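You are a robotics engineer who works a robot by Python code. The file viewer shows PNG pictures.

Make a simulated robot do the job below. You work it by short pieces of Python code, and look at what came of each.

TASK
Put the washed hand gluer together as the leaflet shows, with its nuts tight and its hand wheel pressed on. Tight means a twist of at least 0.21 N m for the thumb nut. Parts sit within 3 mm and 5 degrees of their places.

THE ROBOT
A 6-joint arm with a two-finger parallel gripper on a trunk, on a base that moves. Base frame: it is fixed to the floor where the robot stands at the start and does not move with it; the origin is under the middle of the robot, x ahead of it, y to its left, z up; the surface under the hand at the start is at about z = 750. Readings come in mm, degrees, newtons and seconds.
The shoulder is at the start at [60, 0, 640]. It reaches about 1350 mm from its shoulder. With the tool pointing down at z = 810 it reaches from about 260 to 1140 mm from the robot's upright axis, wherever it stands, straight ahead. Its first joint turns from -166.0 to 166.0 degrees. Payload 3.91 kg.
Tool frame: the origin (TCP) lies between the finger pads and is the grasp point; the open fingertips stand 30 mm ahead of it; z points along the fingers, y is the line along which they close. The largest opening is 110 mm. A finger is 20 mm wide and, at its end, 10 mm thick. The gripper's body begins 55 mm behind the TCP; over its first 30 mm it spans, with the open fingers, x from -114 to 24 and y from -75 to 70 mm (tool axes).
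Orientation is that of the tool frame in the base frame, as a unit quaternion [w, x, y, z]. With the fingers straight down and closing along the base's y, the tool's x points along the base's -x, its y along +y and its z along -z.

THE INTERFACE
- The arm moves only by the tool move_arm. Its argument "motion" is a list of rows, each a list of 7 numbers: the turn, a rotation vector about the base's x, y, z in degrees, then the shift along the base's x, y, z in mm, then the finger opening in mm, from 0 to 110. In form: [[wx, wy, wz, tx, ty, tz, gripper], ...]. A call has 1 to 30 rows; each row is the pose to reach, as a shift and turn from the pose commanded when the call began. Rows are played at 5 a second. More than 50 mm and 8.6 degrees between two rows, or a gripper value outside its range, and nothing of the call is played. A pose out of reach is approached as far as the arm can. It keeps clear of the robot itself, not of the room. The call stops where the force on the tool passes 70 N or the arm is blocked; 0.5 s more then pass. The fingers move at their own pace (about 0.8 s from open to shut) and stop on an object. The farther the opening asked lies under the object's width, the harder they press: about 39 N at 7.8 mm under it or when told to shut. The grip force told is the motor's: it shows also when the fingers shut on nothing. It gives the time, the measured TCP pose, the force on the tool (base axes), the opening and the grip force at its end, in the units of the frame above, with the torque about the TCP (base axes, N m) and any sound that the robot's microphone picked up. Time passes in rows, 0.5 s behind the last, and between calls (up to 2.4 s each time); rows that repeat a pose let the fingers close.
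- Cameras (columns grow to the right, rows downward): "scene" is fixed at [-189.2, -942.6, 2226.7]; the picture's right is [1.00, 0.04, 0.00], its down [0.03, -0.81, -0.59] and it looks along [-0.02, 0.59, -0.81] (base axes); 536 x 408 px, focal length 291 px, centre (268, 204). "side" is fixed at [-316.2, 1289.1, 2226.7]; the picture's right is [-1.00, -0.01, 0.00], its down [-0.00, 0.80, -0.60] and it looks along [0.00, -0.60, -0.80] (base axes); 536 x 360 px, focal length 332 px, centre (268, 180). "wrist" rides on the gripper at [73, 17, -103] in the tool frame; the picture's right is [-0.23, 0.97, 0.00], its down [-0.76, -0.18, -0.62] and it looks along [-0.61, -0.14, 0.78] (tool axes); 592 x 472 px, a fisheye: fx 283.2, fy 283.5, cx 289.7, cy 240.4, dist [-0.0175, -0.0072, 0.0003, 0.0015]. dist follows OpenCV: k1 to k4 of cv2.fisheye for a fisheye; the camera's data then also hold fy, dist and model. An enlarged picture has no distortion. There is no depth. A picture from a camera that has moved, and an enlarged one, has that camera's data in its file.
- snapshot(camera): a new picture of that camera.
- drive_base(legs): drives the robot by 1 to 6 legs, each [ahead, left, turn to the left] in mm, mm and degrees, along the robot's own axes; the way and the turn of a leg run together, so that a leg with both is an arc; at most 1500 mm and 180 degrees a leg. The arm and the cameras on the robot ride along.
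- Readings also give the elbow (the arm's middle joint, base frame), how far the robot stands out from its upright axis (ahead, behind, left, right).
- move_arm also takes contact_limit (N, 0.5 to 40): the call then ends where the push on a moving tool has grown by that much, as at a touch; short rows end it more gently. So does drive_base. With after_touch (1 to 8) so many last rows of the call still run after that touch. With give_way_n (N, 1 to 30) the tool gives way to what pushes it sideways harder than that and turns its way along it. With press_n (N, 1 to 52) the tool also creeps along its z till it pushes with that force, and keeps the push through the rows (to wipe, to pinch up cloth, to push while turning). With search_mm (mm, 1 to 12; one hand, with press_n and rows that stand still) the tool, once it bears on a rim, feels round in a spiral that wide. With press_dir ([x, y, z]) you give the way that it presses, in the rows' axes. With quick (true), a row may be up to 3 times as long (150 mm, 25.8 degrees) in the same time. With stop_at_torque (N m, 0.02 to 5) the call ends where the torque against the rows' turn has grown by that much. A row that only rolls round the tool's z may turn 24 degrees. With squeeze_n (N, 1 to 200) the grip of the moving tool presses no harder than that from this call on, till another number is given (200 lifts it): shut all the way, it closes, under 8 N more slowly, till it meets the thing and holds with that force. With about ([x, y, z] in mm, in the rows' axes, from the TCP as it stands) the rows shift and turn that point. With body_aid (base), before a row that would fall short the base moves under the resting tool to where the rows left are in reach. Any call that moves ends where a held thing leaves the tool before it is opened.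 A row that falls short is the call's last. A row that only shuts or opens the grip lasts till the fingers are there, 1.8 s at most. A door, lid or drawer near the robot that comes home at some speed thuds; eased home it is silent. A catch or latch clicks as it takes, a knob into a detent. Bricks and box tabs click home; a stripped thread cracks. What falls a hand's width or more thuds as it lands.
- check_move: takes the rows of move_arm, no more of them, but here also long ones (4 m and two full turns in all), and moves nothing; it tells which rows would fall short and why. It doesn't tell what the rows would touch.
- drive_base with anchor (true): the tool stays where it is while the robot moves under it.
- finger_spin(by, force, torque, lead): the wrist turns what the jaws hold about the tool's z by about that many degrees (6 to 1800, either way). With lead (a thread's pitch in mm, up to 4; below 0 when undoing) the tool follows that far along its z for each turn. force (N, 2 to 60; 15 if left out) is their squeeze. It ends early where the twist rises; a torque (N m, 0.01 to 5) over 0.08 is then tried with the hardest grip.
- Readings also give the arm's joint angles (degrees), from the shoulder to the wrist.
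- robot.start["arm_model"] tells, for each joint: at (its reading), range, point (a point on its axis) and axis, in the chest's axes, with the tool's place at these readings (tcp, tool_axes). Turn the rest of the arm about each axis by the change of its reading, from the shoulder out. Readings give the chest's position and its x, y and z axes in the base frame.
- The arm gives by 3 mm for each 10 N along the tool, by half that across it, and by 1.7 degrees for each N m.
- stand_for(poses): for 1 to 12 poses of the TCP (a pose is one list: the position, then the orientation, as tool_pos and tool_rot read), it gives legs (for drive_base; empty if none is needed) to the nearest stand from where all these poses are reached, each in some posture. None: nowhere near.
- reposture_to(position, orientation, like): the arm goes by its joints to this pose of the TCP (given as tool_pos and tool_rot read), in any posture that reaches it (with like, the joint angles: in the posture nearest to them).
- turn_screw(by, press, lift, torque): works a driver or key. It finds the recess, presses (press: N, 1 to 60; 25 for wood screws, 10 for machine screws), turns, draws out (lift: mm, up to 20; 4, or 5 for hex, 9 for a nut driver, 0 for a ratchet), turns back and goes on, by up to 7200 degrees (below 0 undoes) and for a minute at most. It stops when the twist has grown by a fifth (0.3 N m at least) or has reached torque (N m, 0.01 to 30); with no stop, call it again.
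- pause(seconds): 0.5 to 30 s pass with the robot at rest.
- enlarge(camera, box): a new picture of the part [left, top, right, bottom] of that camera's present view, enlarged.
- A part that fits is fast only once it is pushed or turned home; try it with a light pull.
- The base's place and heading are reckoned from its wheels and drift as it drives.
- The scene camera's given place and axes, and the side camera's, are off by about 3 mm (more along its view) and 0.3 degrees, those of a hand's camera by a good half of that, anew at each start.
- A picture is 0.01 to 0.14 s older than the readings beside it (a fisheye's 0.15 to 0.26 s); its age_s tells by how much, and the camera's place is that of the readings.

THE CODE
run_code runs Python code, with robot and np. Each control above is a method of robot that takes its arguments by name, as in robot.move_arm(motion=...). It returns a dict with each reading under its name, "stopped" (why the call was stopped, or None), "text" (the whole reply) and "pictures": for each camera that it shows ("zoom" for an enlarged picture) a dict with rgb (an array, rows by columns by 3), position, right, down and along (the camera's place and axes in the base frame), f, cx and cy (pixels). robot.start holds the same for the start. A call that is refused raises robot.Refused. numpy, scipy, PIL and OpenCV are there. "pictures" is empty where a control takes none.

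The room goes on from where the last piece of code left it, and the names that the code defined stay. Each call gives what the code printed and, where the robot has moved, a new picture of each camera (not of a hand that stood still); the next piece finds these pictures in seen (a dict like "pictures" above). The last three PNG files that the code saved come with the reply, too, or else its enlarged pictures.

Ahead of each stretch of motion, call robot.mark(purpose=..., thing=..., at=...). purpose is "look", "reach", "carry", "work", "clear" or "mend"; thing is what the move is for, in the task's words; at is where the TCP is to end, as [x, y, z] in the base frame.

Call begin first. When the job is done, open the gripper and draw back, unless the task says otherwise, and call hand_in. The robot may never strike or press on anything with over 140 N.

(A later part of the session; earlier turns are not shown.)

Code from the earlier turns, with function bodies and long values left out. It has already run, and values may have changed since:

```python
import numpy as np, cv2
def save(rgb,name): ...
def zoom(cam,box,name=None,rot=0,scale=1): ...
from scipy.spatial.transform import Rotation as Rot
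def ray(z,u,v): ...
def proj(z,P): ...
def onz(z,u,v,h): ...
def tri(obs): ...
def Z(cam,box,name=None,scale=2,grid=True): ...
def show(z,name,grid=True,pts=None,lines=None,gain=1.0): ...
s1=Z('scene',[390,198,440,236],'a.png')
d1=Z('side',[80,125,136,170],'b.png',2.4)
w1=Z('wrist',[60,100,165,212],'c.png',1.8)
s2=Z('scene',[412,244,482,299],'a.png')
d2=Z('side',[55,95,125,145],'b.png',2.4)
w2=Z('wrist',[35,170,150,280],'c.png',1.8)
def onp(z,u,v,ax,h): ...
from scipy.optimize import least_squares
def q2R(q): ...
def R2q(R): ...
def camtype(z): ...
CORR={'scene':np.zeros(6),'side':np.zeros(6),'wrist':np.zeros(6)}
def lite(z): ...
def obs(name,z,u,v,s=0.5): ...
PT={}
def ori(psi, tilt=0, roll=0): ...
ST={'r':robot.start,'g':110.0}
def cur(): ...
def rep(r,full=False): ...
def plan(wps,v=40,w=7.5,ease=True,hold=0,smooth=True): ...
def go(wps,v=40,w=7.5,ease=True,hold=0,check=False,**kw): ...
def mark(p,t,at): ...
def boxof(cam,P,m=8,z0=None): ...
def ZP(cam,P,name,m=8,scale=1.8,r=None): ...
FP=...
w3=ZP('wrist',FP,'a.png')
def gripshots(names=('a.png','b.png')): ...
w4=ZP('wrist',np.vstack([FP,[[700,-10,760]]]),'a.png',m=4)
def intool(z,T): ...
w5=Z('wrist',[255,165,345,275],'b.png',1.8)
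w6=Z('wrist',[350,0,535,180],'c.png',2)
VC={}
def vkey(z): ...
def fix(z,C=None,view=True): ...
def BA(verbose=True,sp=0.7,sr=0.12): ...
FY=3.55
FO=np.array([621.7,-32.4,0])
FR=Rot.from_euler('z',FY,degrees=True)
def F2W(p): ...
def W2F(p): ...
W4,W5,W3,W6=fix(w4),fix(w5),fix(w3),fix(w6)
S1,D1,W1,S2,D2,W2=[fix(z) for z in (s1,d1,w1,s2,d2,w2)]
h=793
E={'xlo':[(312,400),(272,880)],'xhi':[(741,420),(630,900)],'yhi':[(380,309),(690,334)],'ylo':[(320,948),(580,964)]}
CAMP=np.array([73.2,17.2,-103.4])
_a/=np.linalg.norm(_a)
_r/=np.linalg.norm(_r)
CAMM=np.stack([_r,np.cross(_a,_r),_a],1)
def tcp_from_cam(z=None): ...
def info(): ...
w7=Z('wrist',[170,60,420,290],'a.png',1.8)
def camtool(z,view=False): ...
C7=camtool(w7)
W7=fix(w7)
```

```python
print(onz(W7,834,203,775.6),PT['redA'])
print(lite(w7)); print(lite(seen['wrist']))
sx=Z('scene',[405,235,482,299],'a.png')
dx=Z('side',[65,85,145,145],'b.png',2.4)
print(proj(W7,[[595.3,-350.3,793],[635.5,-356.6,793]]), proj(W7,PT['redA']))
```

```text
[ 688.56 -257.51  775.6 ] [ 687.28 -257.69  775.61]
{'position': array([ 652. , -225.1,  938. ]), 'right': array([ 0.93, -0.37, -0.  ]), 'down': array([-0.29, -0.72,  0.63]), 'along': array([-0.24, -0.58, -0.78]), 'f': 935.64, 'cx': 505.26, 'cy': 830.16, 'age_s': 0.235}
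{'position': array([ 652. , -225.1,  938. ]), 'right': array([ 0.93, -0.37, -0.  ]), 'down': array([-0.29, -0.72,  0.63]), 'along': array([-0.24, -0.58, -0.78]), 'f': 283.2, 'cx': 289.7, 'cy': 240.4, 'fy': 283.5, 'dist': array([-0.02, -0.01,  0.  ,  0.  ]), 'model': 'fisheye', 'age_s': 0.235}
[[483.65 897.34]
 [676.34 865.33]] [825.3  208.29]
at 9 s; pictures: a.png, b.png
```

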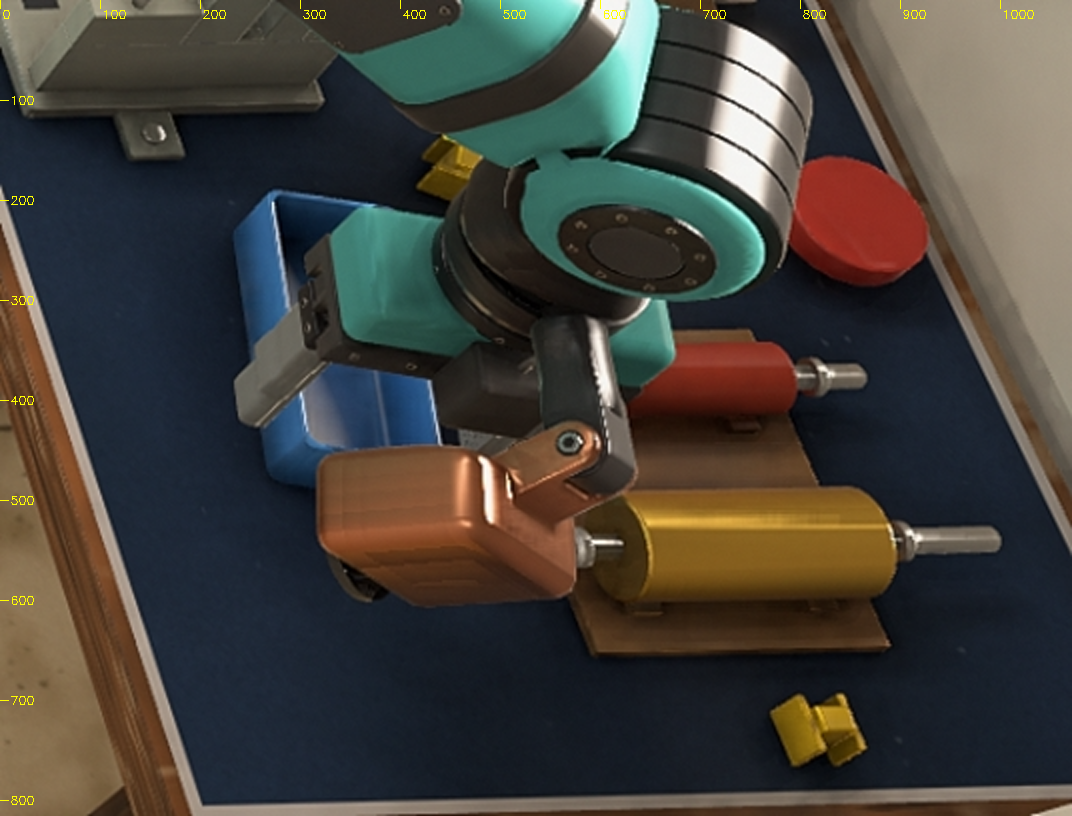

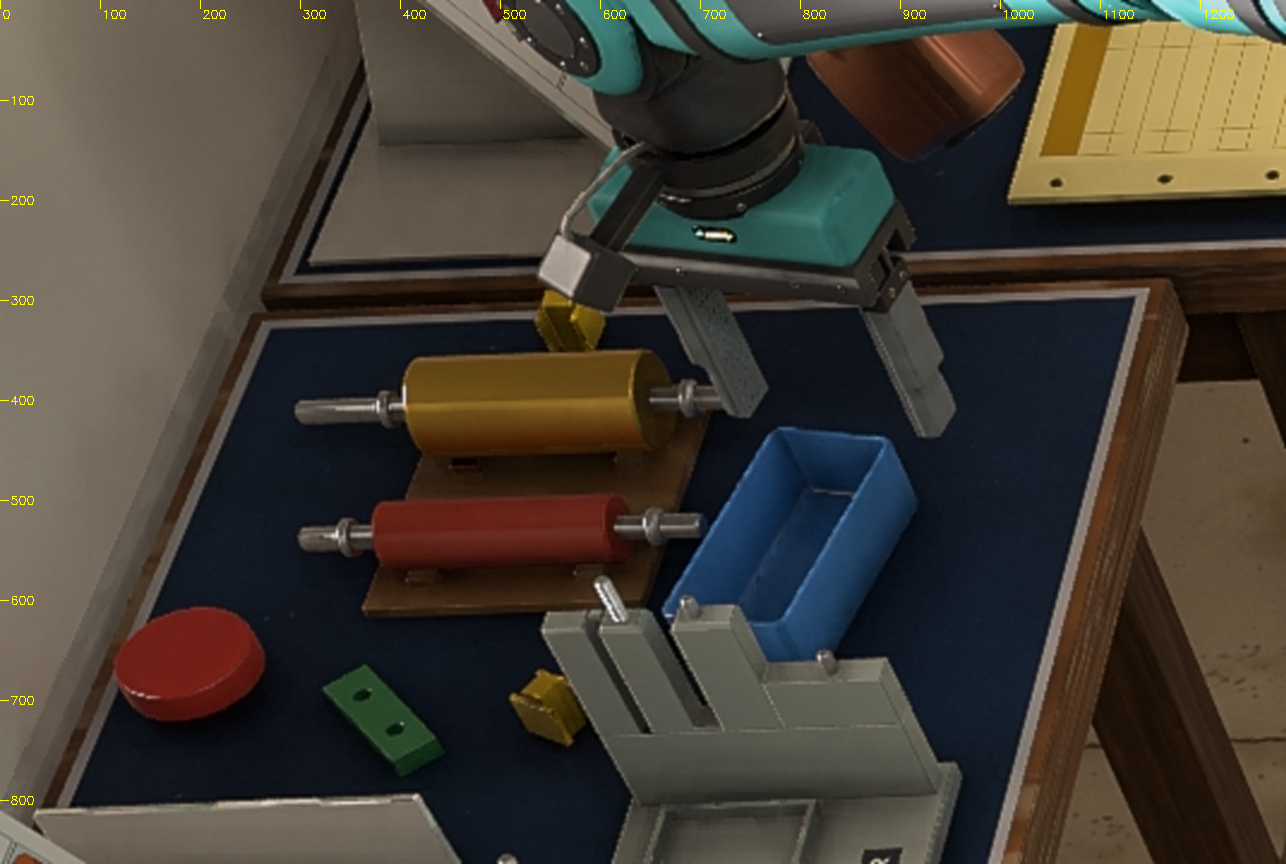

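```python
tc=np.array([644.5,-240.0]); tv=np.array([0.1374,0.9905]); g=tc+8*tv
mark('reach','tray',[*g,807])
go([((*g,831),ori(-97.9),68)],v=30)
info()
w7=Z('wrist',[170,0,440,260],'a.png',1.8); W7=fix(w7)
def rect(c,yaw,a,b,h):
    R=Rot.from_euler('z',yaw,degrees=True); return [np.array([c[0],c[1],h])+R.apply([x*a/2,y*b/2,0]) for x,y in [(-1,-1),(1,-1),(1,1),(-1,1),(-1,-1)]]
show(W7,'a.png',lines=[rect(tc,-7.9,55,119,793)])
```

```text
stop: None | t 10.2 pos [ 644.2 -229.9  829.7] z [ 0.  0. -1.] psi -98.3 F [0.1, 0.6, 0.1] T [-0.02, 0.0, 0.0] gap 68.6 gf 0.1 J [ 22.   6.   0. 109.  -0.  65.  77.]
    ["joints allow a turn about the tool's z of: [90.0, -250.0]"]
cam-derived tcp [ 642.8 -231.   830.6] F-frame [   8.8 -199.5  830.6] z [-0.12 -0.03] psi -98.30
at 10 s; pictures: scene, wrist, side, a.png
```

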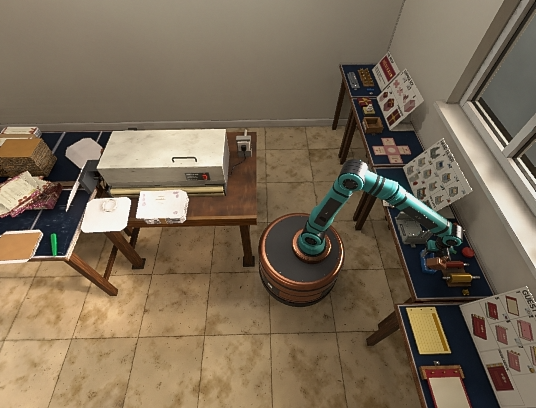

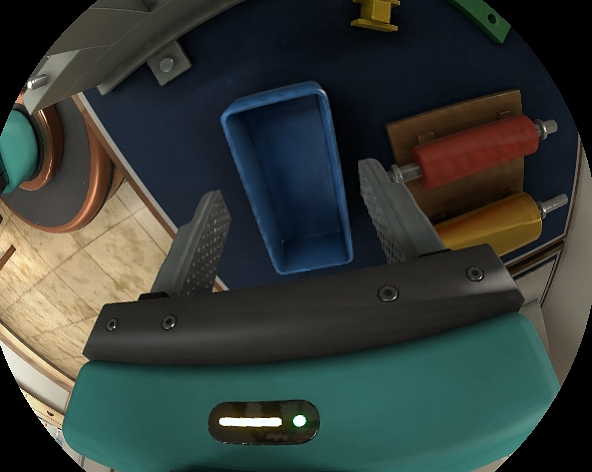

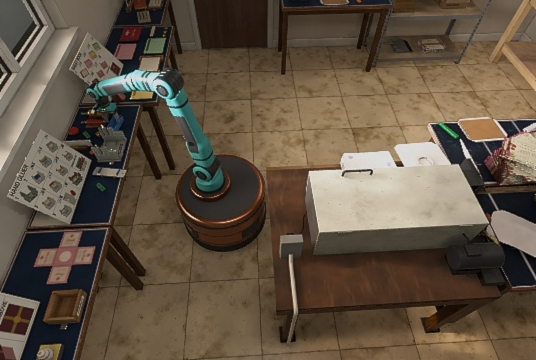

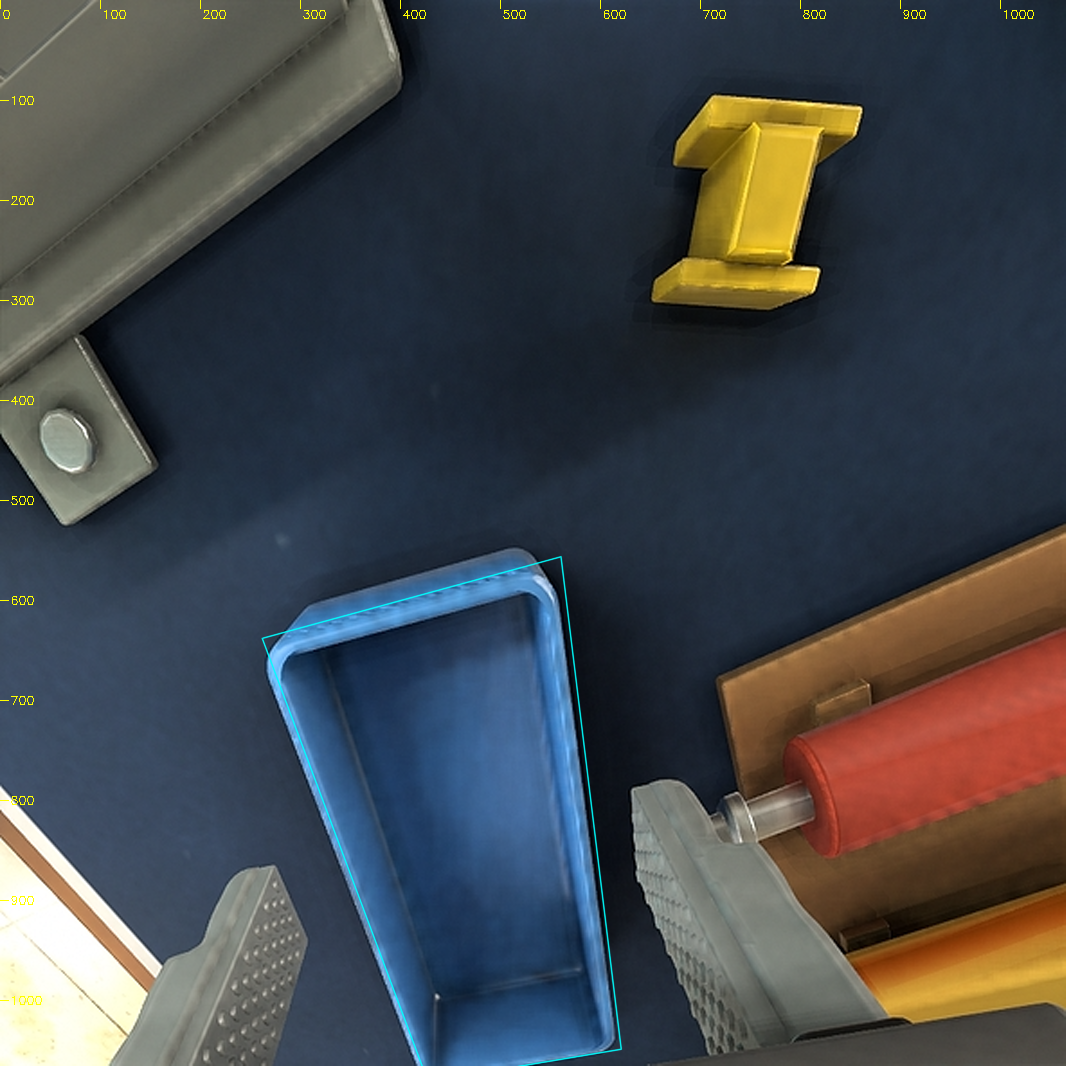

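```python
wsp1=Z('wrist',[345,0,410,45],'b.png',1.5)
def rel(d,rot=(0,0,0),g=None,n=None,v=25,hold=0,**kw):
    d=np.array(d,float); rot=np.array(rot,float); g0=ST['g']; g=g0 if g is None else g
    n=n or max(1,int(np.ceil(max(np.linalg.norm(d)/v,np.linalg.norm(rot)/7.5))))
    rows=[[*(rot*(i+1)/n),*(d*(i+1)/n),g0+(g-g0)*(i+1)/n] for i in range(n)]; rows+=[rows[-1]]*hold
    r=robot.move_arm(motion=[[float(x) for x in q] for q in rows],**kw); ST['g']=g
    return rep(r)
def rows_(rows,**kw):
    r=robot.move_arm(motion=[[float(x) for x in q] for q in rows],**kw); ST['g']=float(rows[-1][6]); return rep(r)
d=[0.5,-1.5,-23]
rows_([[0,0,.2,.3,-1,-12,68],[0,0,.3,*d,68],[0,0,.3,*d,68],[0,0,.3,*d,45],[0,0,.3,*d,45]],squeeze_n=20)
info()
w7=Z('wrist',[190,60,420,290],'a.png',1.8)
```

```text
stop: None | t 12.4 pos [ 646.3 -232.   806.6] z [ 0. -0. -1.] psi -97.9 F [0.0, -0.4, 1.1] T [-0.03, 0.03, 0.02] gap 55.3 gf 18.6 J [ 22.   7.   0. 110.   0.  63.  76.]
    ['mean force: [0.21, 0.08, 0.59]', "joints allow a turn about the tool's z of: [90.0, -240.0]"]
cam-derived tcp [ 644.  -234.   805.9] F-frame [   9.8 -202.6  805.9] z [-0.04 -0.11] psi -97.75
at 12 s; pictures: scene, wrist, side, b.png, a.png
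```

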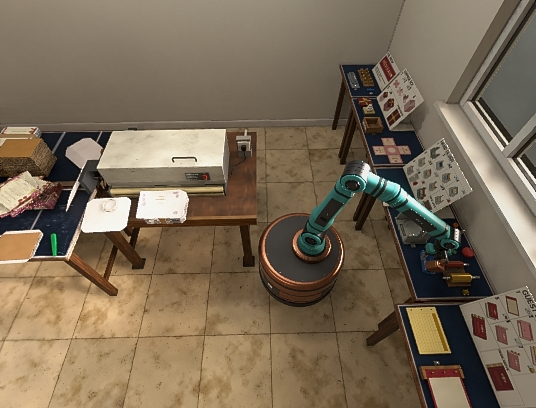

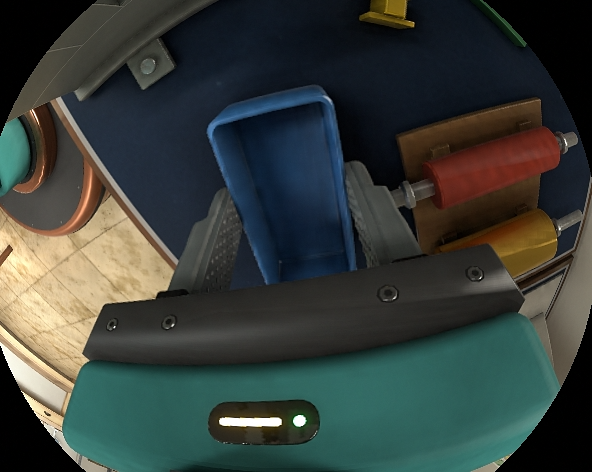

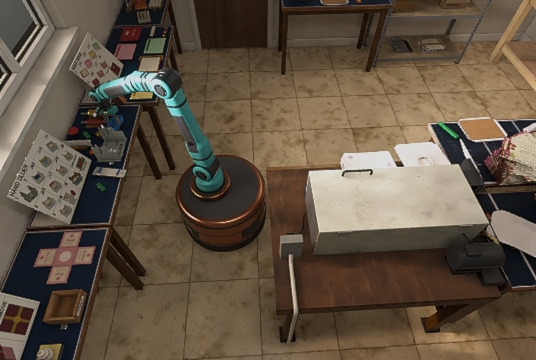

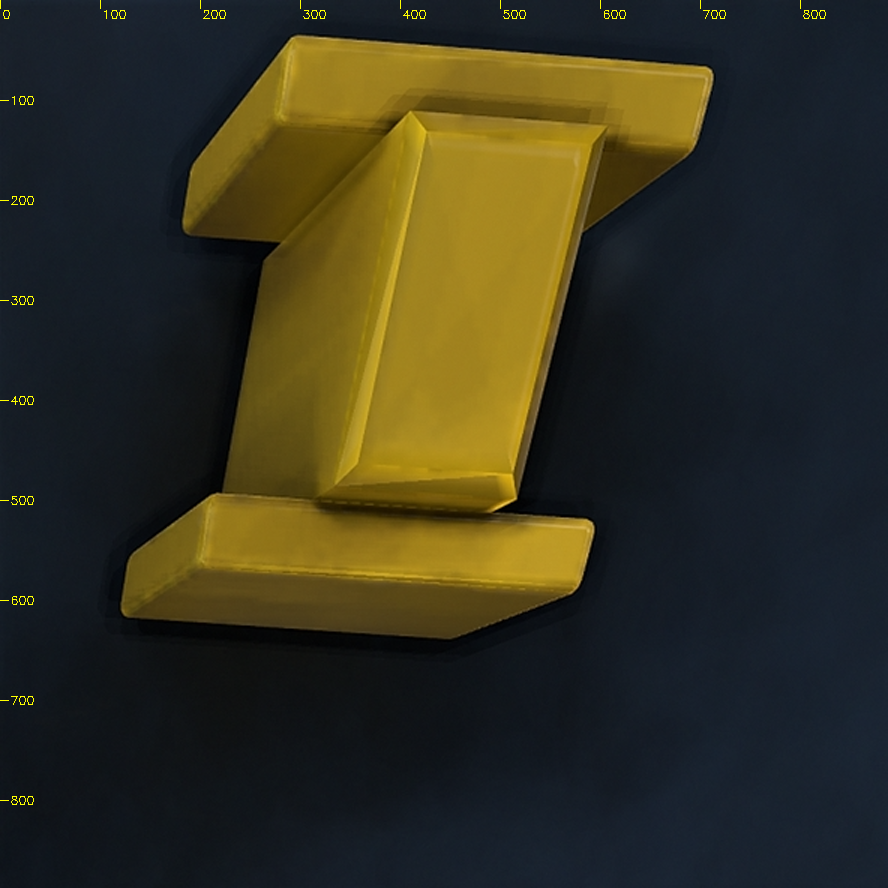

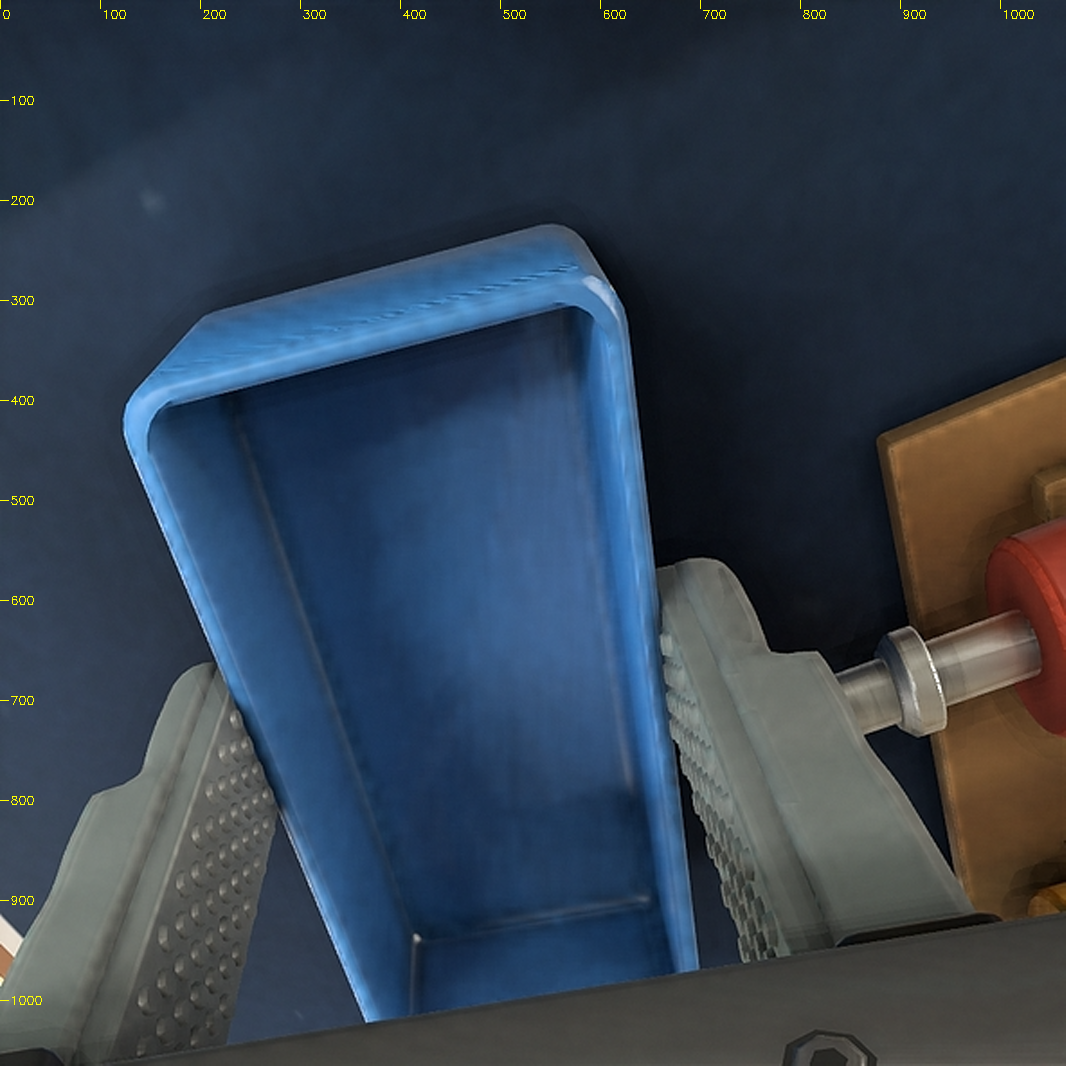

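```python
C7=camtool(w7)
for h in (12,13.5,15):
    print(h,[onz(C7,u,v,h)[:2].round(1) for u,v in [(130,455),(360,1005),(630,340),(696,960),(190,380),(560,283)]], 'bottom',onz(C7,230,308,h+40)[:2].round(1),onz(C7,530,228,h+40)[:2].round(1))
# running estimate of the pose from commanded steps and readings
EST={'p':np.array([647.4,-230.8,807.4])+[-2.6,-1.8,-0.4],'R':ori(-97.85),'n':4}
def cur(): return EST['p'].copy(),EST['R']
def update(r,row):
    pm=np.array(r['tool_pos'],float); Rm=q2R(r['tool_rot']); pc,Rc=tcp_from_cam()
    pm=(pm+pc)/2; Rm=Rot.concatenate([Rm,Rc]).mean()
    if row is None or r['stopped']:
        EST.update(p=pm,R=Rm,n=1); return
    p=EST['p']+np.array(row[3:6]); R=Rot.from_rotvec(np.radians(row[:3]))*EST['R']
    e=pm-p; er=(Rm*R.inv()).as_rotvec()
    n=min(EST['n']+1,5); 
    if np.linalg.norm(e)>4: n=1
    print('   meas-est',e.round(1),np.degrees(er).round(2))
    EST.update(p=p+e/n,R=Rot.from_rotvec(er/n)*R,n=n)
def rows_(rows,**kw):
    rows=[[float(x) for x in q] for q in rows]
    r=robot.move_arm(motion=rows,**kw); ST['g']=rows[-1][6]; rep(r)
    special=any(k in kw for k in ('press_n','give_way_n','about','after_touch'))
    update(r,None if special else rows[-1]); print('   est',EST['p'].round(1),'F',W2F(EST['p']).round(1)); return r
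def go(wps,v=40,w=7.5,ease=True,hold=0,check=False,extra=None,**kw):
    rows=plan(wps,v,w,ease,hold)
    if extra:
        for g in extra: rows.append(rows[-1][:6]+[g])
    if check:
        print(len(rows),robot.check_move(motion=rows)['text']); return
    return rows_(rows,**kw)
def rel(d,rot=(0,0,0),g=None,n=None,v=25,hold=0,**kw):
    d=np.array(d,float); rot=np.array(rot,float); g0=ST['g']; g=g0 if g is None else g
    n=n or max(1,int(np.ceil(max(np.linalg.norm(d)/v,np.linalg.norm(rot)/7.5))))
    rows=[[*(rot*(i+1)/n),*(d*(i+1)/n),g0+(g-g0)*(i+1)/n] for i in range(n)]; rows+=[rows[-1]]*hold
    return rows_(rows,**kw)
```

```text
12 [array([ 44.4, -26.2]), array([-45. , -25.9]), array([43.5, 28.4]), array([-47.,  28.]), array([ 50.1, -16.9]), array([50.2, 22.3])] bottom [ 50.  -19.5] [50.  21.7]
13.5 [array([ 44. , -26.7]), array([-46.5, -26.5]), array([43.1, 28.6]), array([-48.5,  28.1]), array([ 49.8, -17.3]), array([49.9, 22.4])] bottom [ 49.8 -19.9] [49.8 21.7]
15 [array([ 43.7, -27.2]), array([-48., -27.]), array([42.8, 28.8]), array([-50.1,  28.3]), array([ 49.5, -17.7]), array([49.7, 22.5])] bottom [ 49.5 -20.2] [49.5 21.8]
at 12 s; pictures: none, as the robot has not moved
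```

```python
PS=FY-90
mark('carry','tray',F2W([0,10,818]))
p,_=cur()
go([((p[0],p[1],870),None,None),((p[0]-3,p[1]+15,935),ori(-95),None),(F2W([3,-140,960]),ori(-92),None),(F2W([0,-20,960]),ori(PS),None),(F2W([0,8,940]),None,None),(F2W([0,10,910]),None,None),(F2W([0,10,836]),None,None)],v=[30,40,40,40,30,25,25])
w10=Z('wrist',[130,0,470,290],'a.png',2)
```

```text
stop: None | t 16.8 pos [620.5 -23.6 835.7] z [-0. -0. -1.] psi -86.4 F [0.6, 0.5, -0.6] T [-0.01, 0.0, 0.01] gap 55.3 gf 18.9 J [  2.  -0.   0. 115.  -0.  65.  84.]
    ["joints allow a turn about the tool's z of: [80.0, -250.0]"]
   meas-est [-0.1 -1.4  0.2] [-0.09  0.05  0.05]
   est [621.1 -22.7 836. ] F [ -0.    9.7 836. ]
at 17 s; pictures: scene, wrist, side, a.png
```

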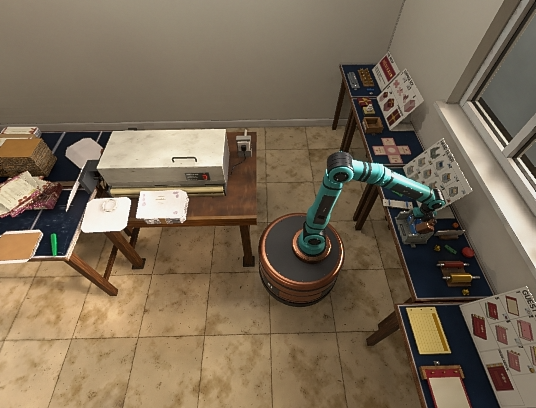

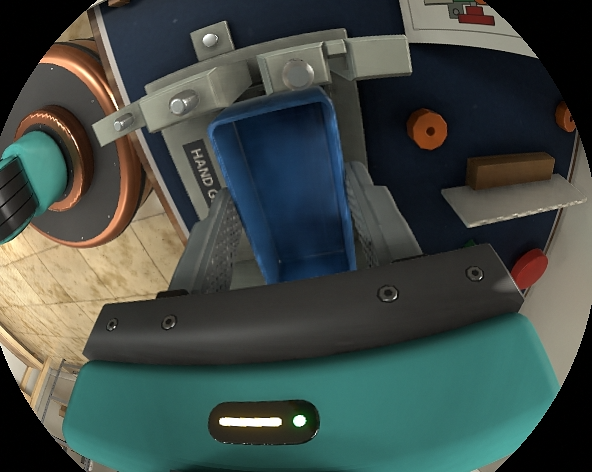

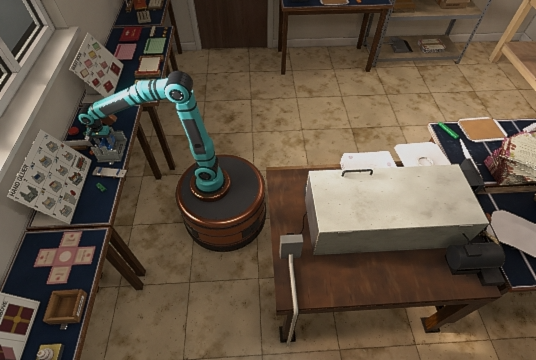

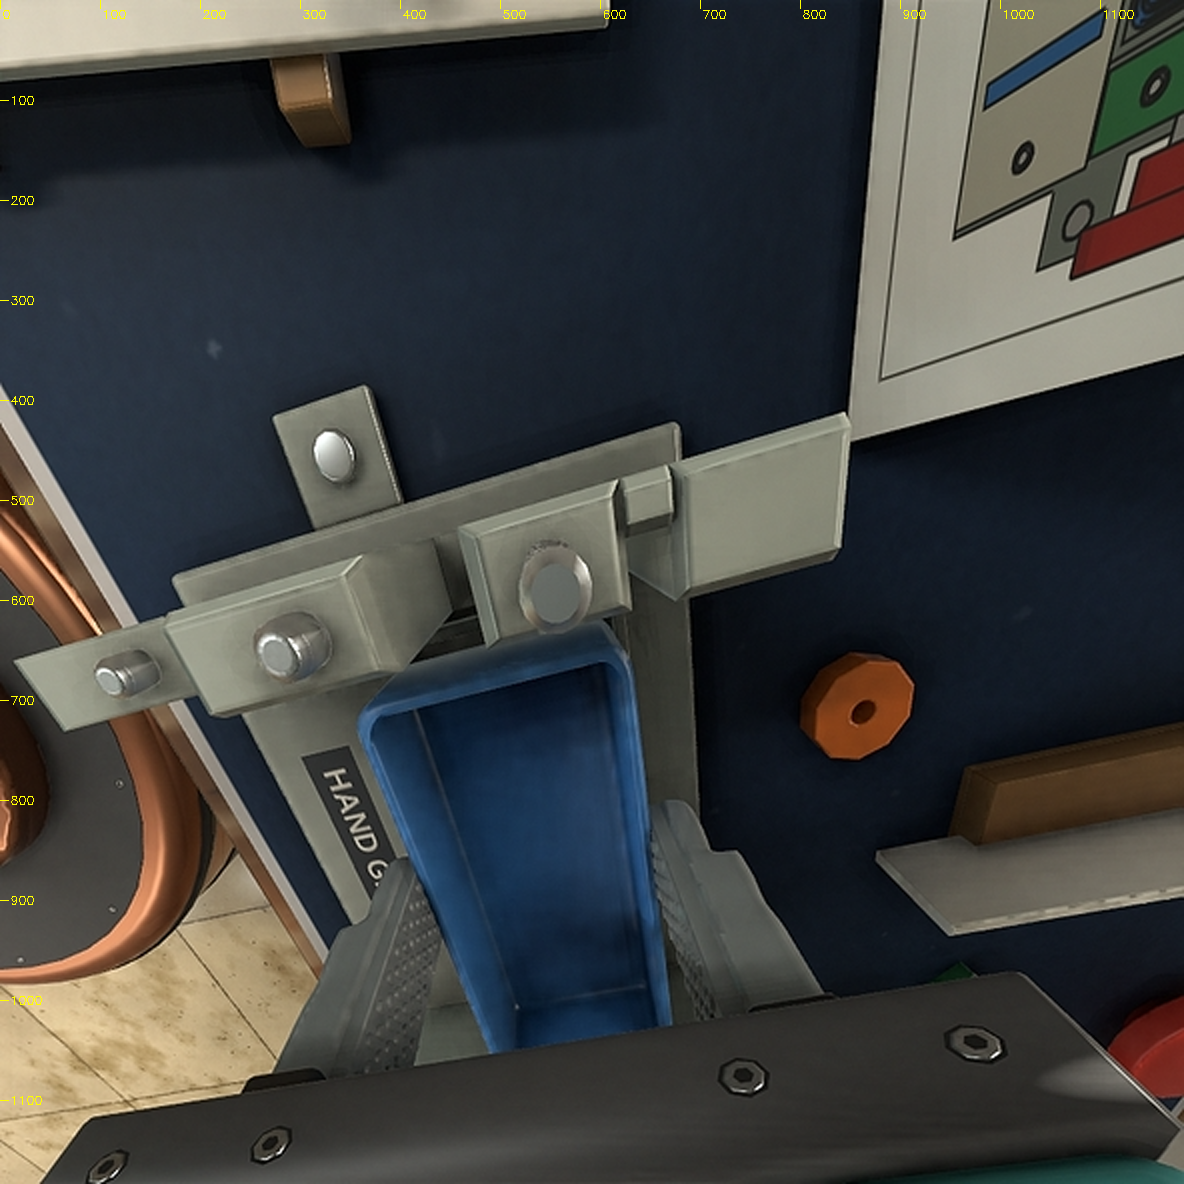

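```python
def tcp_of(z):
    """TCP from a (fitted) wrist view"""
    z=fix(z); c=CORR['wrist']; Mt=CAMM@Rot.from_rotvec(np.radians(c[3:])).as_matrix(); pt=CAMP+CAMM@c[:3]
    M=np.stack([z['right'],z['down'],z['along']],1); R=Rot.from_matrix(M@Mt.T)
    return z['position']-R.apply(pt),R
def desc(p,R):
    M=(FR.inv()*R).as_matrix(); return 'W %s F %s zF(deg) %s psiF %.2f'%(p.round(1),W2F(p).round(1),(M[:2,2]*57.3).round(2),np.degrees(np.arctan2(-M[0,1],M[1,1])))
for n,(u,v) in {'Ltp':(110,681),'Lpin':(279,657),'Lstud':(555,593),'screwL':(335,456),'nut1':(862,712),'lab1':(301,756),'lab2':(349,745)}.items():
    print(n,proj(fix(w10),PT[n]).round(0),(u,v)); obs(n,w10,u,v,0.2)
BA(sp=0.9)
print(desc(*tcp_of(w10)))
for n in ['Lpin','Lstud','Ltp','Rpin','Rstud','Rtp','ribLf','ribLr','ribRf','ribRr']: print(n,W2F(PT[n]).round(1))
```

```text
Ltp [ 93. 676.] (110, 681)
Lpin [251. 646.] (279, 657)
Lstud [525. 582.] (555, 593)
screwL [324. 449.] (335, 456)
nut1 [858. 708.] (862, 712)
lab1 [294. 754.] (301, 756)
lab2 [341. 743.] (349, 745)
Lpin [602.6  41.3 873.6] [0.4 0.1 0.4 0.1 0.1]
Lstud [631.7  43.1 885.3] [0.2 0.1 0.2 0.3 0.1]
Ltp [560.3  38.7 840.8] [0.2 0.4 0.3 0.1 0. ]
Rpin [ 611.9 -110.2  873.5] [0.1 0.2 0.3 0.1]
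Rstud [ 640.8 -108.3  885.3] [0.3 0.8 0.2 0.4 0.2]
Rtp [ 569.8 -112.7  840.2] [0.5 0.2 0.7 0.3]
cap2a [ 788.3 -144.9  764. ] [0.1 0.4 0.1 0.2 0.2]
cap2b [ 809.  -165.   764.1] [0.2 0.  0.1 0.1]
ftL [644.2 135.1 771.4] [0.1 0. ]
lab1 [549.9   2.  763.3] [0.  0.1 0.5 0.1]
lab2 [565.6   2.8 763.3] [0.1 0.2 0.3 0.1]
lab3 [570.8 -76.4 764. ] [0.1 0.2 0.5 0.3]
lab4 [554.9 -77.7 763.6] [0.1 0.  0.1 0.3]
leafBL [681.1 467.2 758.3] [0.2 0.2]
leafBR [704.5  48.  761.4] [0.1 0.1]
leafTL [ 829.2  477.8 1017.7] [0.2 0.2]
nut1 [717.9 -12.  765.4] [0.3 0.1 0.1 0.1 0.2 0.1]
nut2 [880.9   7.8 766.8] [0.1 0.2]
redA [ 687.2 -258.9  774.7] [0.1 0.3 1.  0.1]
ribLf [590.1 -15.3 768.8] [0.2 0.1 0.6]
ribLr [651.3 -11.3 769.1] [0.6 0.3 0.7]
ribRf [592.7 -55.8 768.1] [0.2 0.1 0.7]
ribRr [653.6 -51.9 768.8] [0.2 0.2]
screwL [586.   66.5 760.2] [0.2 0.1 0.1 0.1]
yelA [ 691.5 -333.7  782.1] [0.3 0.1 1.1 0.3]
{'scene': array([-1.15,  0.49, -0.95, -0.07, -0.15, -0.13]), 'side': array([-0.13,  1.17,  1.88, -0.06,  0.15,  0.02]), 'wrist': array([-1.46,  1.68,  2.11, -0.16,  0.05, -0.06])} cost 24.64427931576416
(np.float64(532.9), np.float64(348.4), np.float64(1254.9)) [-0.17  0.15  0.11 -0.01  0.05 -0.03]
(np.float64(570.6), np.float64(88.6), np.float64(1110.9)) [ 0.69  0.76 -0.33 -0.03  0.05 -0.04]
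(np.float64(624.0), np.float64(-42.2), np.float64(1070.6)) [ 0.13 -0.29  1.16 -0.05 -0.15  0.05]
(np.float64(634.0), np.float64(50.2), np.float64(940.0)) [-1.13 -0.13 -0.58  0.02  0.07 -0.02]
W [620.6 -23.5 837.1] F [ -0.6   9.  837.1] zF(deg) [ 0.02 -0.09] psiF -89.85
Lpin [-14.5  74.7 873.6]
Lstud [ 14.7  74.7 885.3]
Ltp [-56.9  74.8 840.8]
Rpin [-14.6 -77.1 873.5]
Rstud [ 14.4 -77.  885.3]
Rtp [-56.7 -77.  840.2]
ribLf [-30.4  19.  768.8]
ribLr [ 30.8  19.2 769.1]
ribRf [-30.4 -21.5 768.1]
ribRr [ 30.7 -21.5 768.8]
at 17 s; pictures: none, as the robot has not moved
```

```python
def setF():
    global FO,FR,FY
    c=(PT['Lpin']+PT['Lstud']+PT['Rpin']+PT['Rstud'])/4; d=(PT['Lpin']+PT['Lstud']+PT['Ltp']-PT['Rpin']-PT['Rstud']-PT['Rtp'])
    FY=np.degrees(np.arctan2(-d[0],d[1])); FO=np.array([c[0],c[1],0]); FR=Rot.from_euler('z',FY,degrees=True); print(FO,FY)
setF()
pT,RT=tcp_of(w10); print(desc(pT,RT))
C7=camtool(w7)
for u,v in [(130,455),(360,1005),(630,340),(696,960),(190,380),(560,283)]:
    q=onz(C7,u,v,13.5); print(q.round(1),W2F(pT+RT.apply(q)).round(1))
W10=fix(w10)
print([W2F(onz(W10,u,v,pT[2]-13.5)).round(1) for u,v in [(360,735),(490,1045),(634,690),(670,1020)]])
```

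```text
[621.77 -33.55   0.  ] 3.515987569490977
W [620.6 -23.5 837.1] F [ -0.6  10.1 837.1] zF(deg) [ 0.02 -0.09] psiF -89.82
[ 43.7 -27.3  13.5] [-28.   53.7 823.5]
[-46.4 -27.1  13.5] [-27.5 -36.3 823.6]
[42.8 27.7 13.5] [ 27.   53.  823.5]
[-48.5  27.3  13.5] [ 26.8 -38.3 823.7]
[ 49.5 -18.   13.5] [-18.7  59.5 823.5]
[49.6 21.5 13.5] [ 20.8  59.8 823.5]
[array([-27.5,  55.3, 823.6]), array([-26.7, -36.9, 823.6]), array([ 26.8,  51.4, 823.6]), array([ 26.7, -38.5, 823.6])]
at 17 s; pictures: none, as the robot has not moved
```

```python
r=rel([0.3,0,-24],v=4,contact_limit=5)
```

```text
stop: stopped in row 7: the force on the tool changed by as much as was asked; the commanded pose now lies on the row's line, as far along as the tool got | t 18.7 pos [621.6 -19.9 821.6] z [-0. -0. -1.] psi -86.4 F [0.3, -0.1, -0.4] T [-0.02, 0.01, -0.02] gap 54.9 gf 19.0 J [  2.   0.   0. 116.  -0.  63.  84.]
    ["joints allow a turn about the tool's z of: [80.0, -250.0]", "stopped in row 7: the force on the tool changed by as much as was asked; the commanded pose now lies on the row's line, as far along as the tool got"]
   est [621.4 -21.  821.8] F [  0.4  12.6 821.8]
at 19 s; pictures: scene, wrist, side
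```

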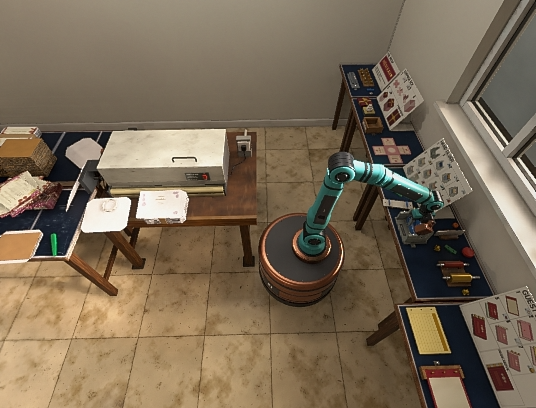

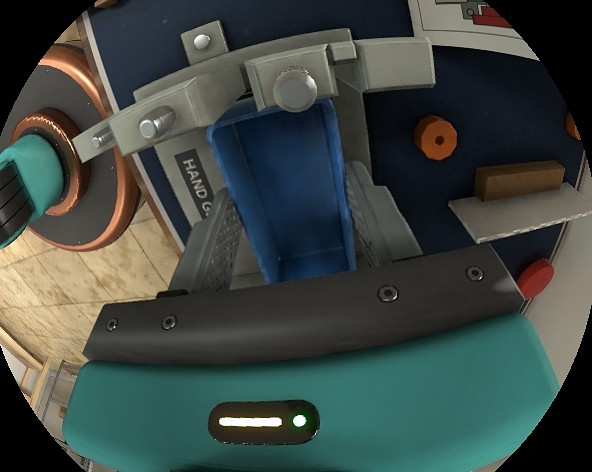

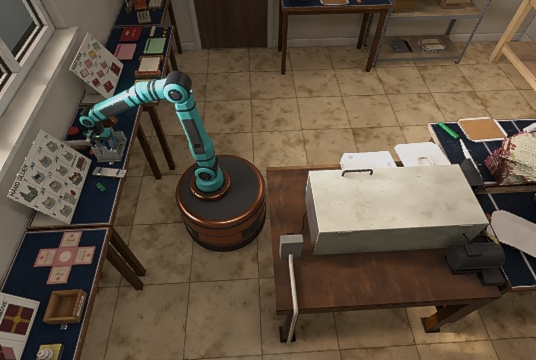

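```python
w11=Z('wrist',[70,0,470,290],'a.png',2)
W11=fix(w11)
show(W11,'a.png',pts=[PT[n] for n in ['Ltp','Lpin','Lstud','screwL','nut1','lab1','lab2']])
sx=ZP('scene',FP,'b.png',m=3,scale=2); dx=ZP('side',FP,'c.png',m=3,scale=2.3)
for n in ['Ltp','Lpin','Lstud','screwL','nut1','lab1','lab2']: print(n,proj(W11,PT[n]).round(0))
```

```text
Ltp [459. 613.]
Lpin [564. 608.]
Lstud [778. 569.]
screwL [629. 448.]
nut1 [992. 621.]
lab1 [609. 652.]
lab2 [641. 644.]
at 19 s; pictures: a.png, b.png, c.png
```

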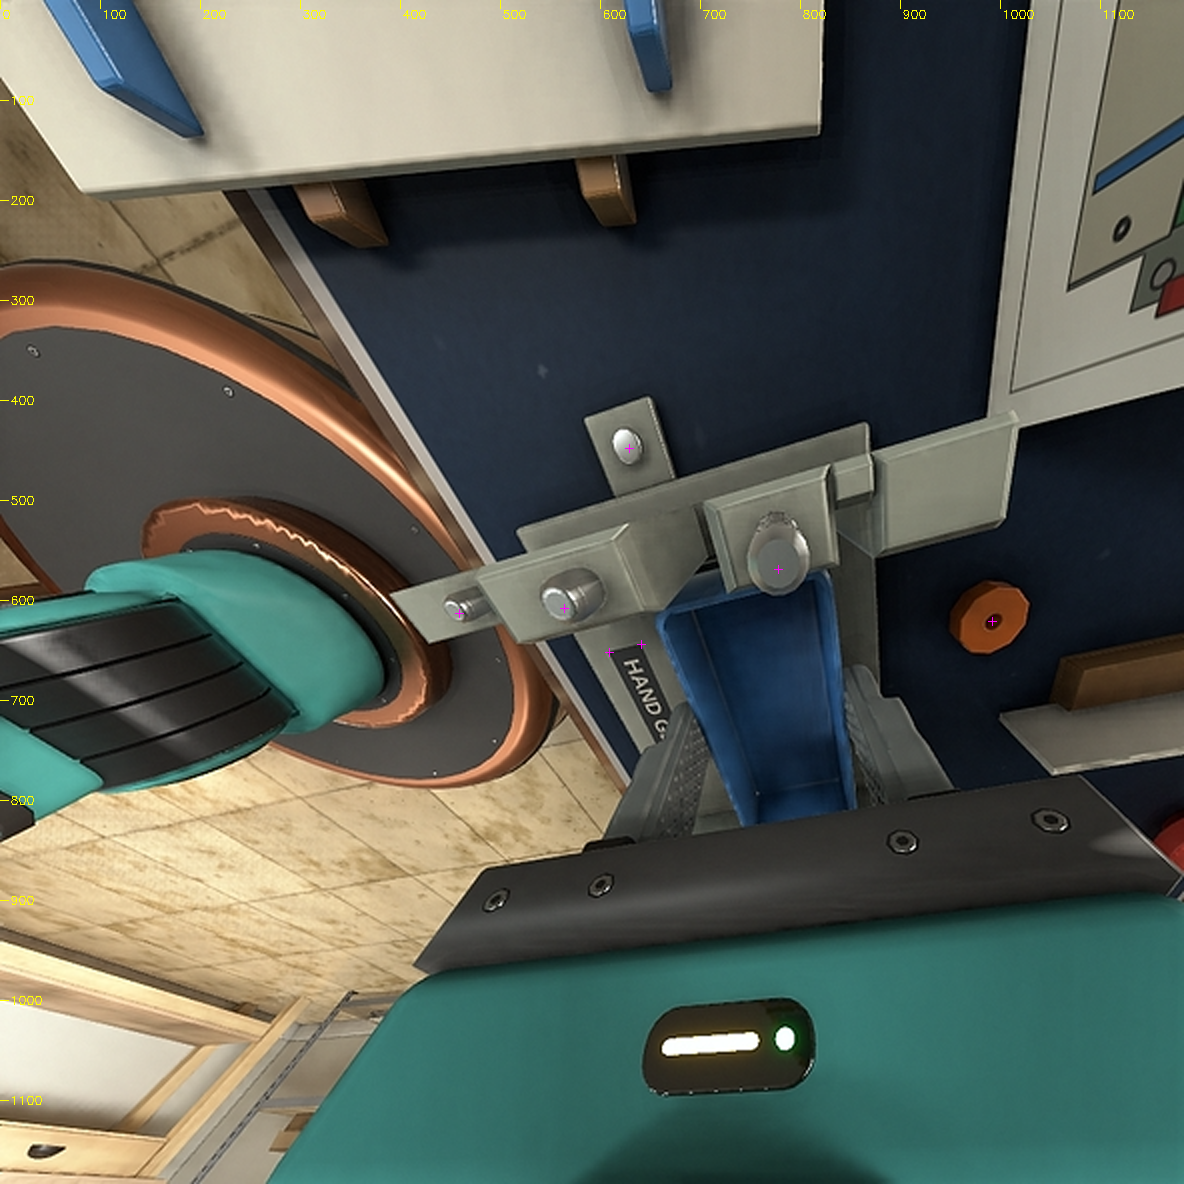

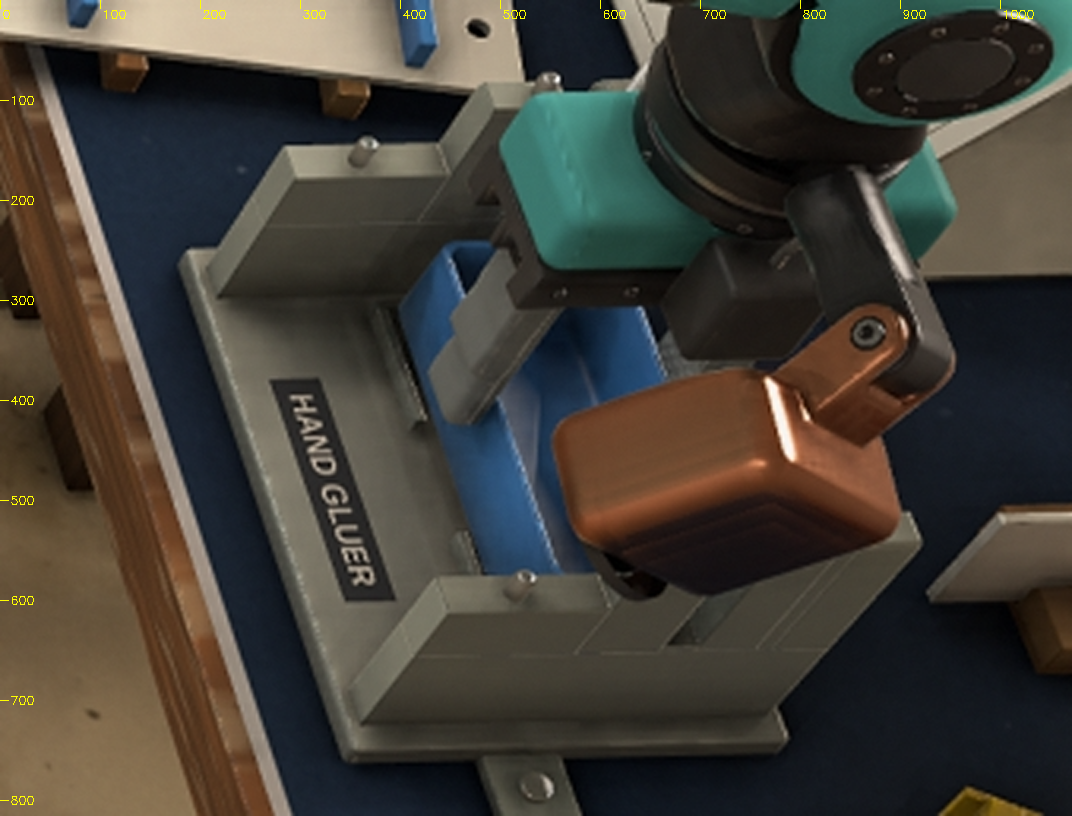

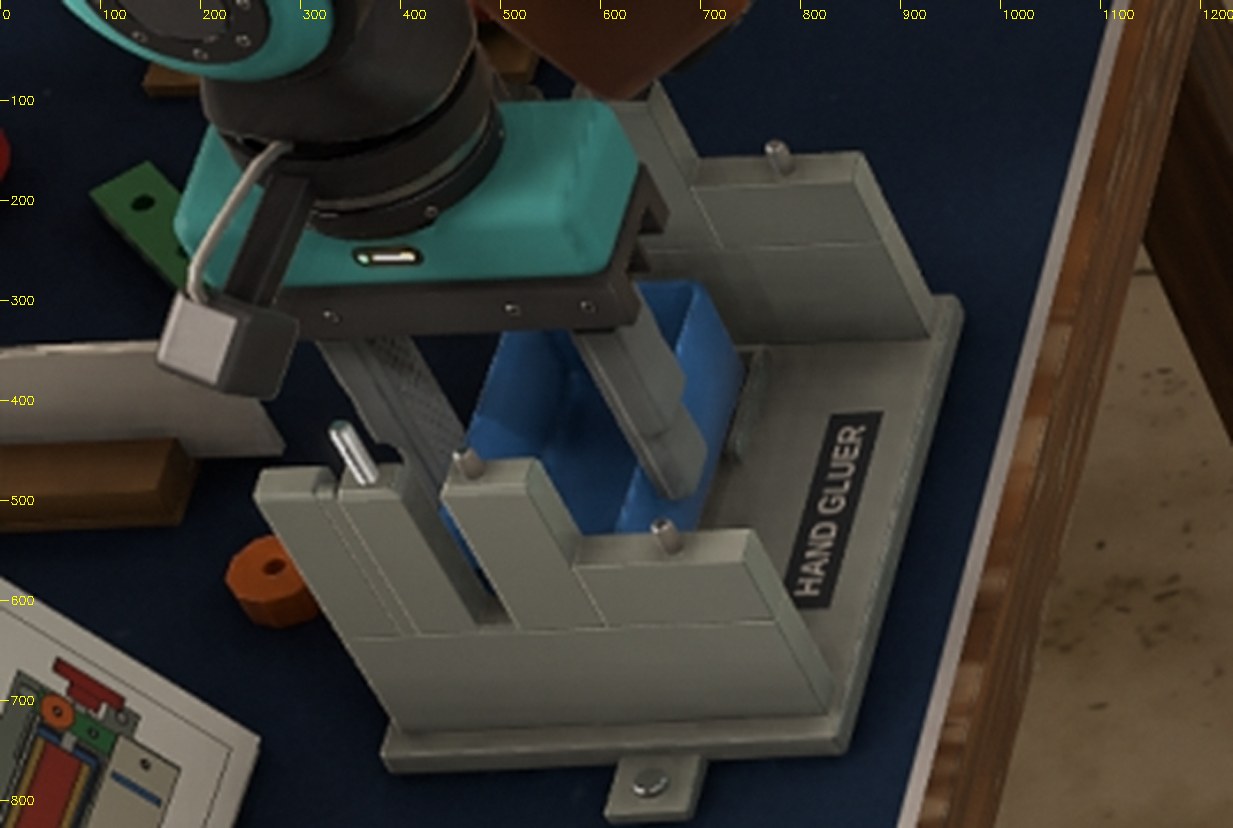

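```python
def pnp(z,ob,sp=1.2,sr=0.15,sig=0.2,verbose=True):
    """fit this wrist view's own pose error to known points; ob: {name or xyz tuple:(u,v)}"""
    k=vkey(z); P=np.array([PT[n] if isinstance(n,str) else n for n in ob],float); uv=list(ob.values())
    def f(x):
        VC[k]=x; zz=fix(z); e=[]
        for p,(u,v) in zip(P,uv):
            o,d=ray(zz,u,v); e.append(np.cross(p-o,d)/sig)
        return np.concatenate(e+[x/np.array([sp]*3+[sr]*3)])
    r=least_squares(f,np.zeros(6)); e=f(r.x); 
    p,R=tcp_of(z)
    if verbose: print('pnp res',(np.linalg.norm(e[:-6].reshape(-1,3),axis=1)*sig).round(2),'corr',r.x.round(2),'\n  ',desc(p,R))
    return p,R
pT,RT=pnp(w11,{'Ltp':(455,609),'Lpin':(556,603),'Lstud':(779,566),'screwL':(627,446),'nut1':(992,621),'lab1':(609,651),'lab2':(641,643)})
w12=Z('wrist',[190,60,420,290],'a.png',1.8)
SX=fix(sx); DX=fix(dx)
print([W2F(onz(SX,u,v,769)).round(1) for u,v in [(402,318),(440,420),(485,570),(374,308),(420,420),(458,535)]])
```

```text
pnp res [0.29 0.43 0.38 0.25 0.15 0.26 0.23] corr [ 0.25  0.25  0.64  0.03  0.   -0.08] 
   W [621.4 -22.6 821.6] F [  0.3  10.9 821.6] zF(deg) [-0.04 -0.03] psiF -89.89
[array([-24.2,  58. , 769. ]), array([-23.7,  20.6, 769. ]), array([-26.3, -32.7, 769. ]), array([-31.8,  61.9, 769. ]), array([-29.9,  20.7, 769. ]), array([-30.7, -20.4, 769. ])]
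at 19 s; pictures: a.png
```

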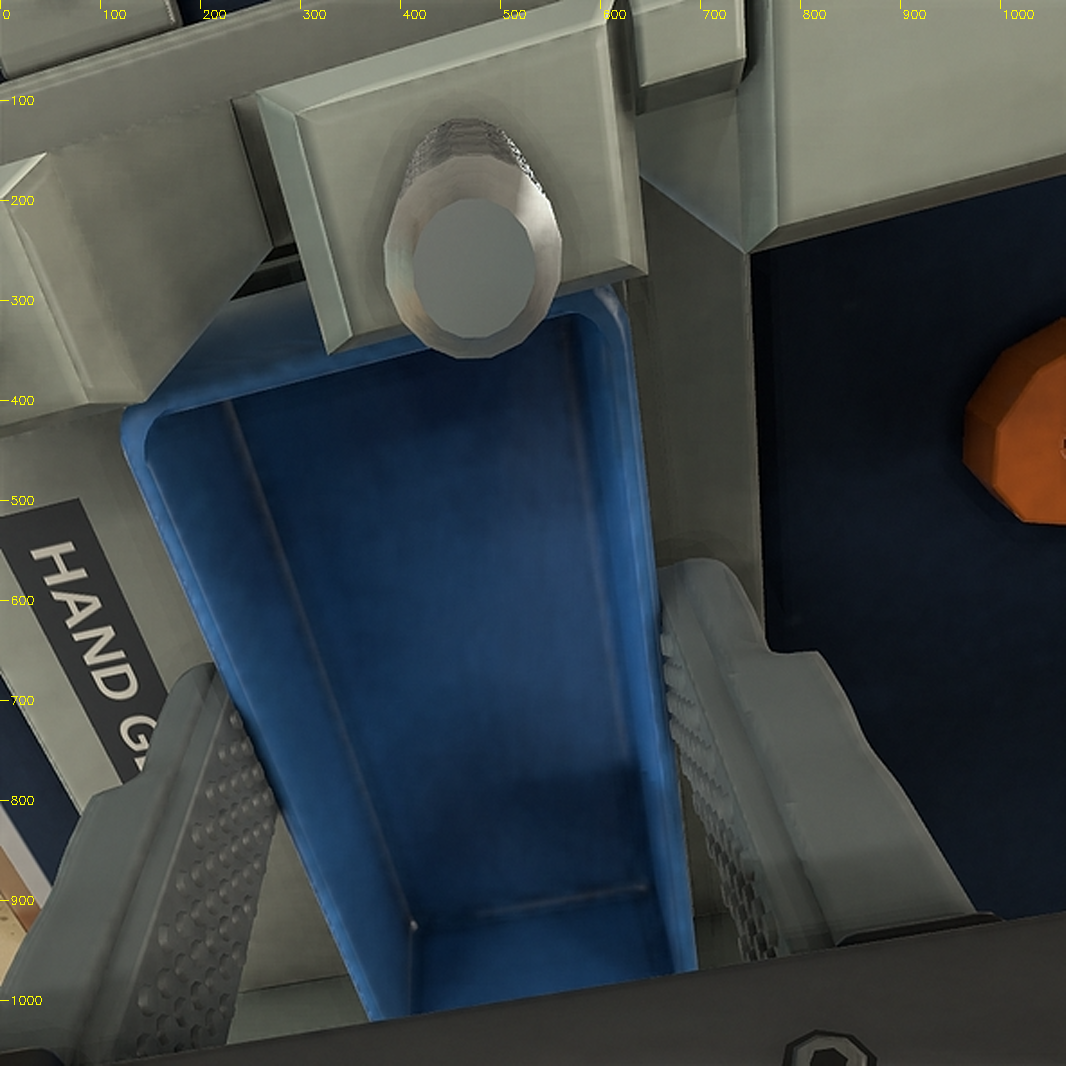

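```python
d=FR.apply([-0.4,-1.8,0])
r=rows_([[0,0,0,d[0],d[1],0.8,45],[0,0,0,d[0],d[1],0.8,45]]+[[0,0,0,d[0],d[1],-k,45] for k in (1.5,3,4.5,6,7.5,9)],contact_limit=5)
w12=Z('wrist',[90,20,470,290],'a.png',2)
show(fix(w12),'a.png',pts=[PT[n] for n in ['Ltp','Lpin','Lstud','screwL','nut1','lab1','lab2']])
for n in ['Ltp','Lpin','Lstud','screwL','nut1','lab1','lab2']: print(n,proj(fix(w12),PT[n]).round(0))
sx=ZP('scene',FP,'b.png',m=3,scale=2)
```

```text
stop: stopped in row 8: the force on the tool changed by as much as was asked; the commanded pose now lies on the row's line, as far along as the tool got | t 21.0 pos [621.6 -23.7 817.5] z [ 0.   -0.01 -1.  ] psi -86.4 F [0.2, 0.3, -0.3] T [-0.01, -0.04, -0.02] gap 54.9 gf 19.0 J [  2.   0.   0. 117.  -0.  63.  85.]
    ["joints allow a turn about the tool's z of: [80.0, -250.0]", "stopped in row 8: the force on the tool changed by as much as was asked; the commanded pose now lies on the row's line, as far along as the tool got"]
   est [621.2 -23.6 817.3] F [  0.   10.  817.3]
Ltp [171. 667.]
Lpin [320. 663.]
Lstud [663. 600.]
screwL [432. 418.]
nut1 [971. 677.]
lab1 [407. 722.]
lab2 [454. 711.]
at 21 s; pictures: scene, wrist, side, a.png, b.png
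```

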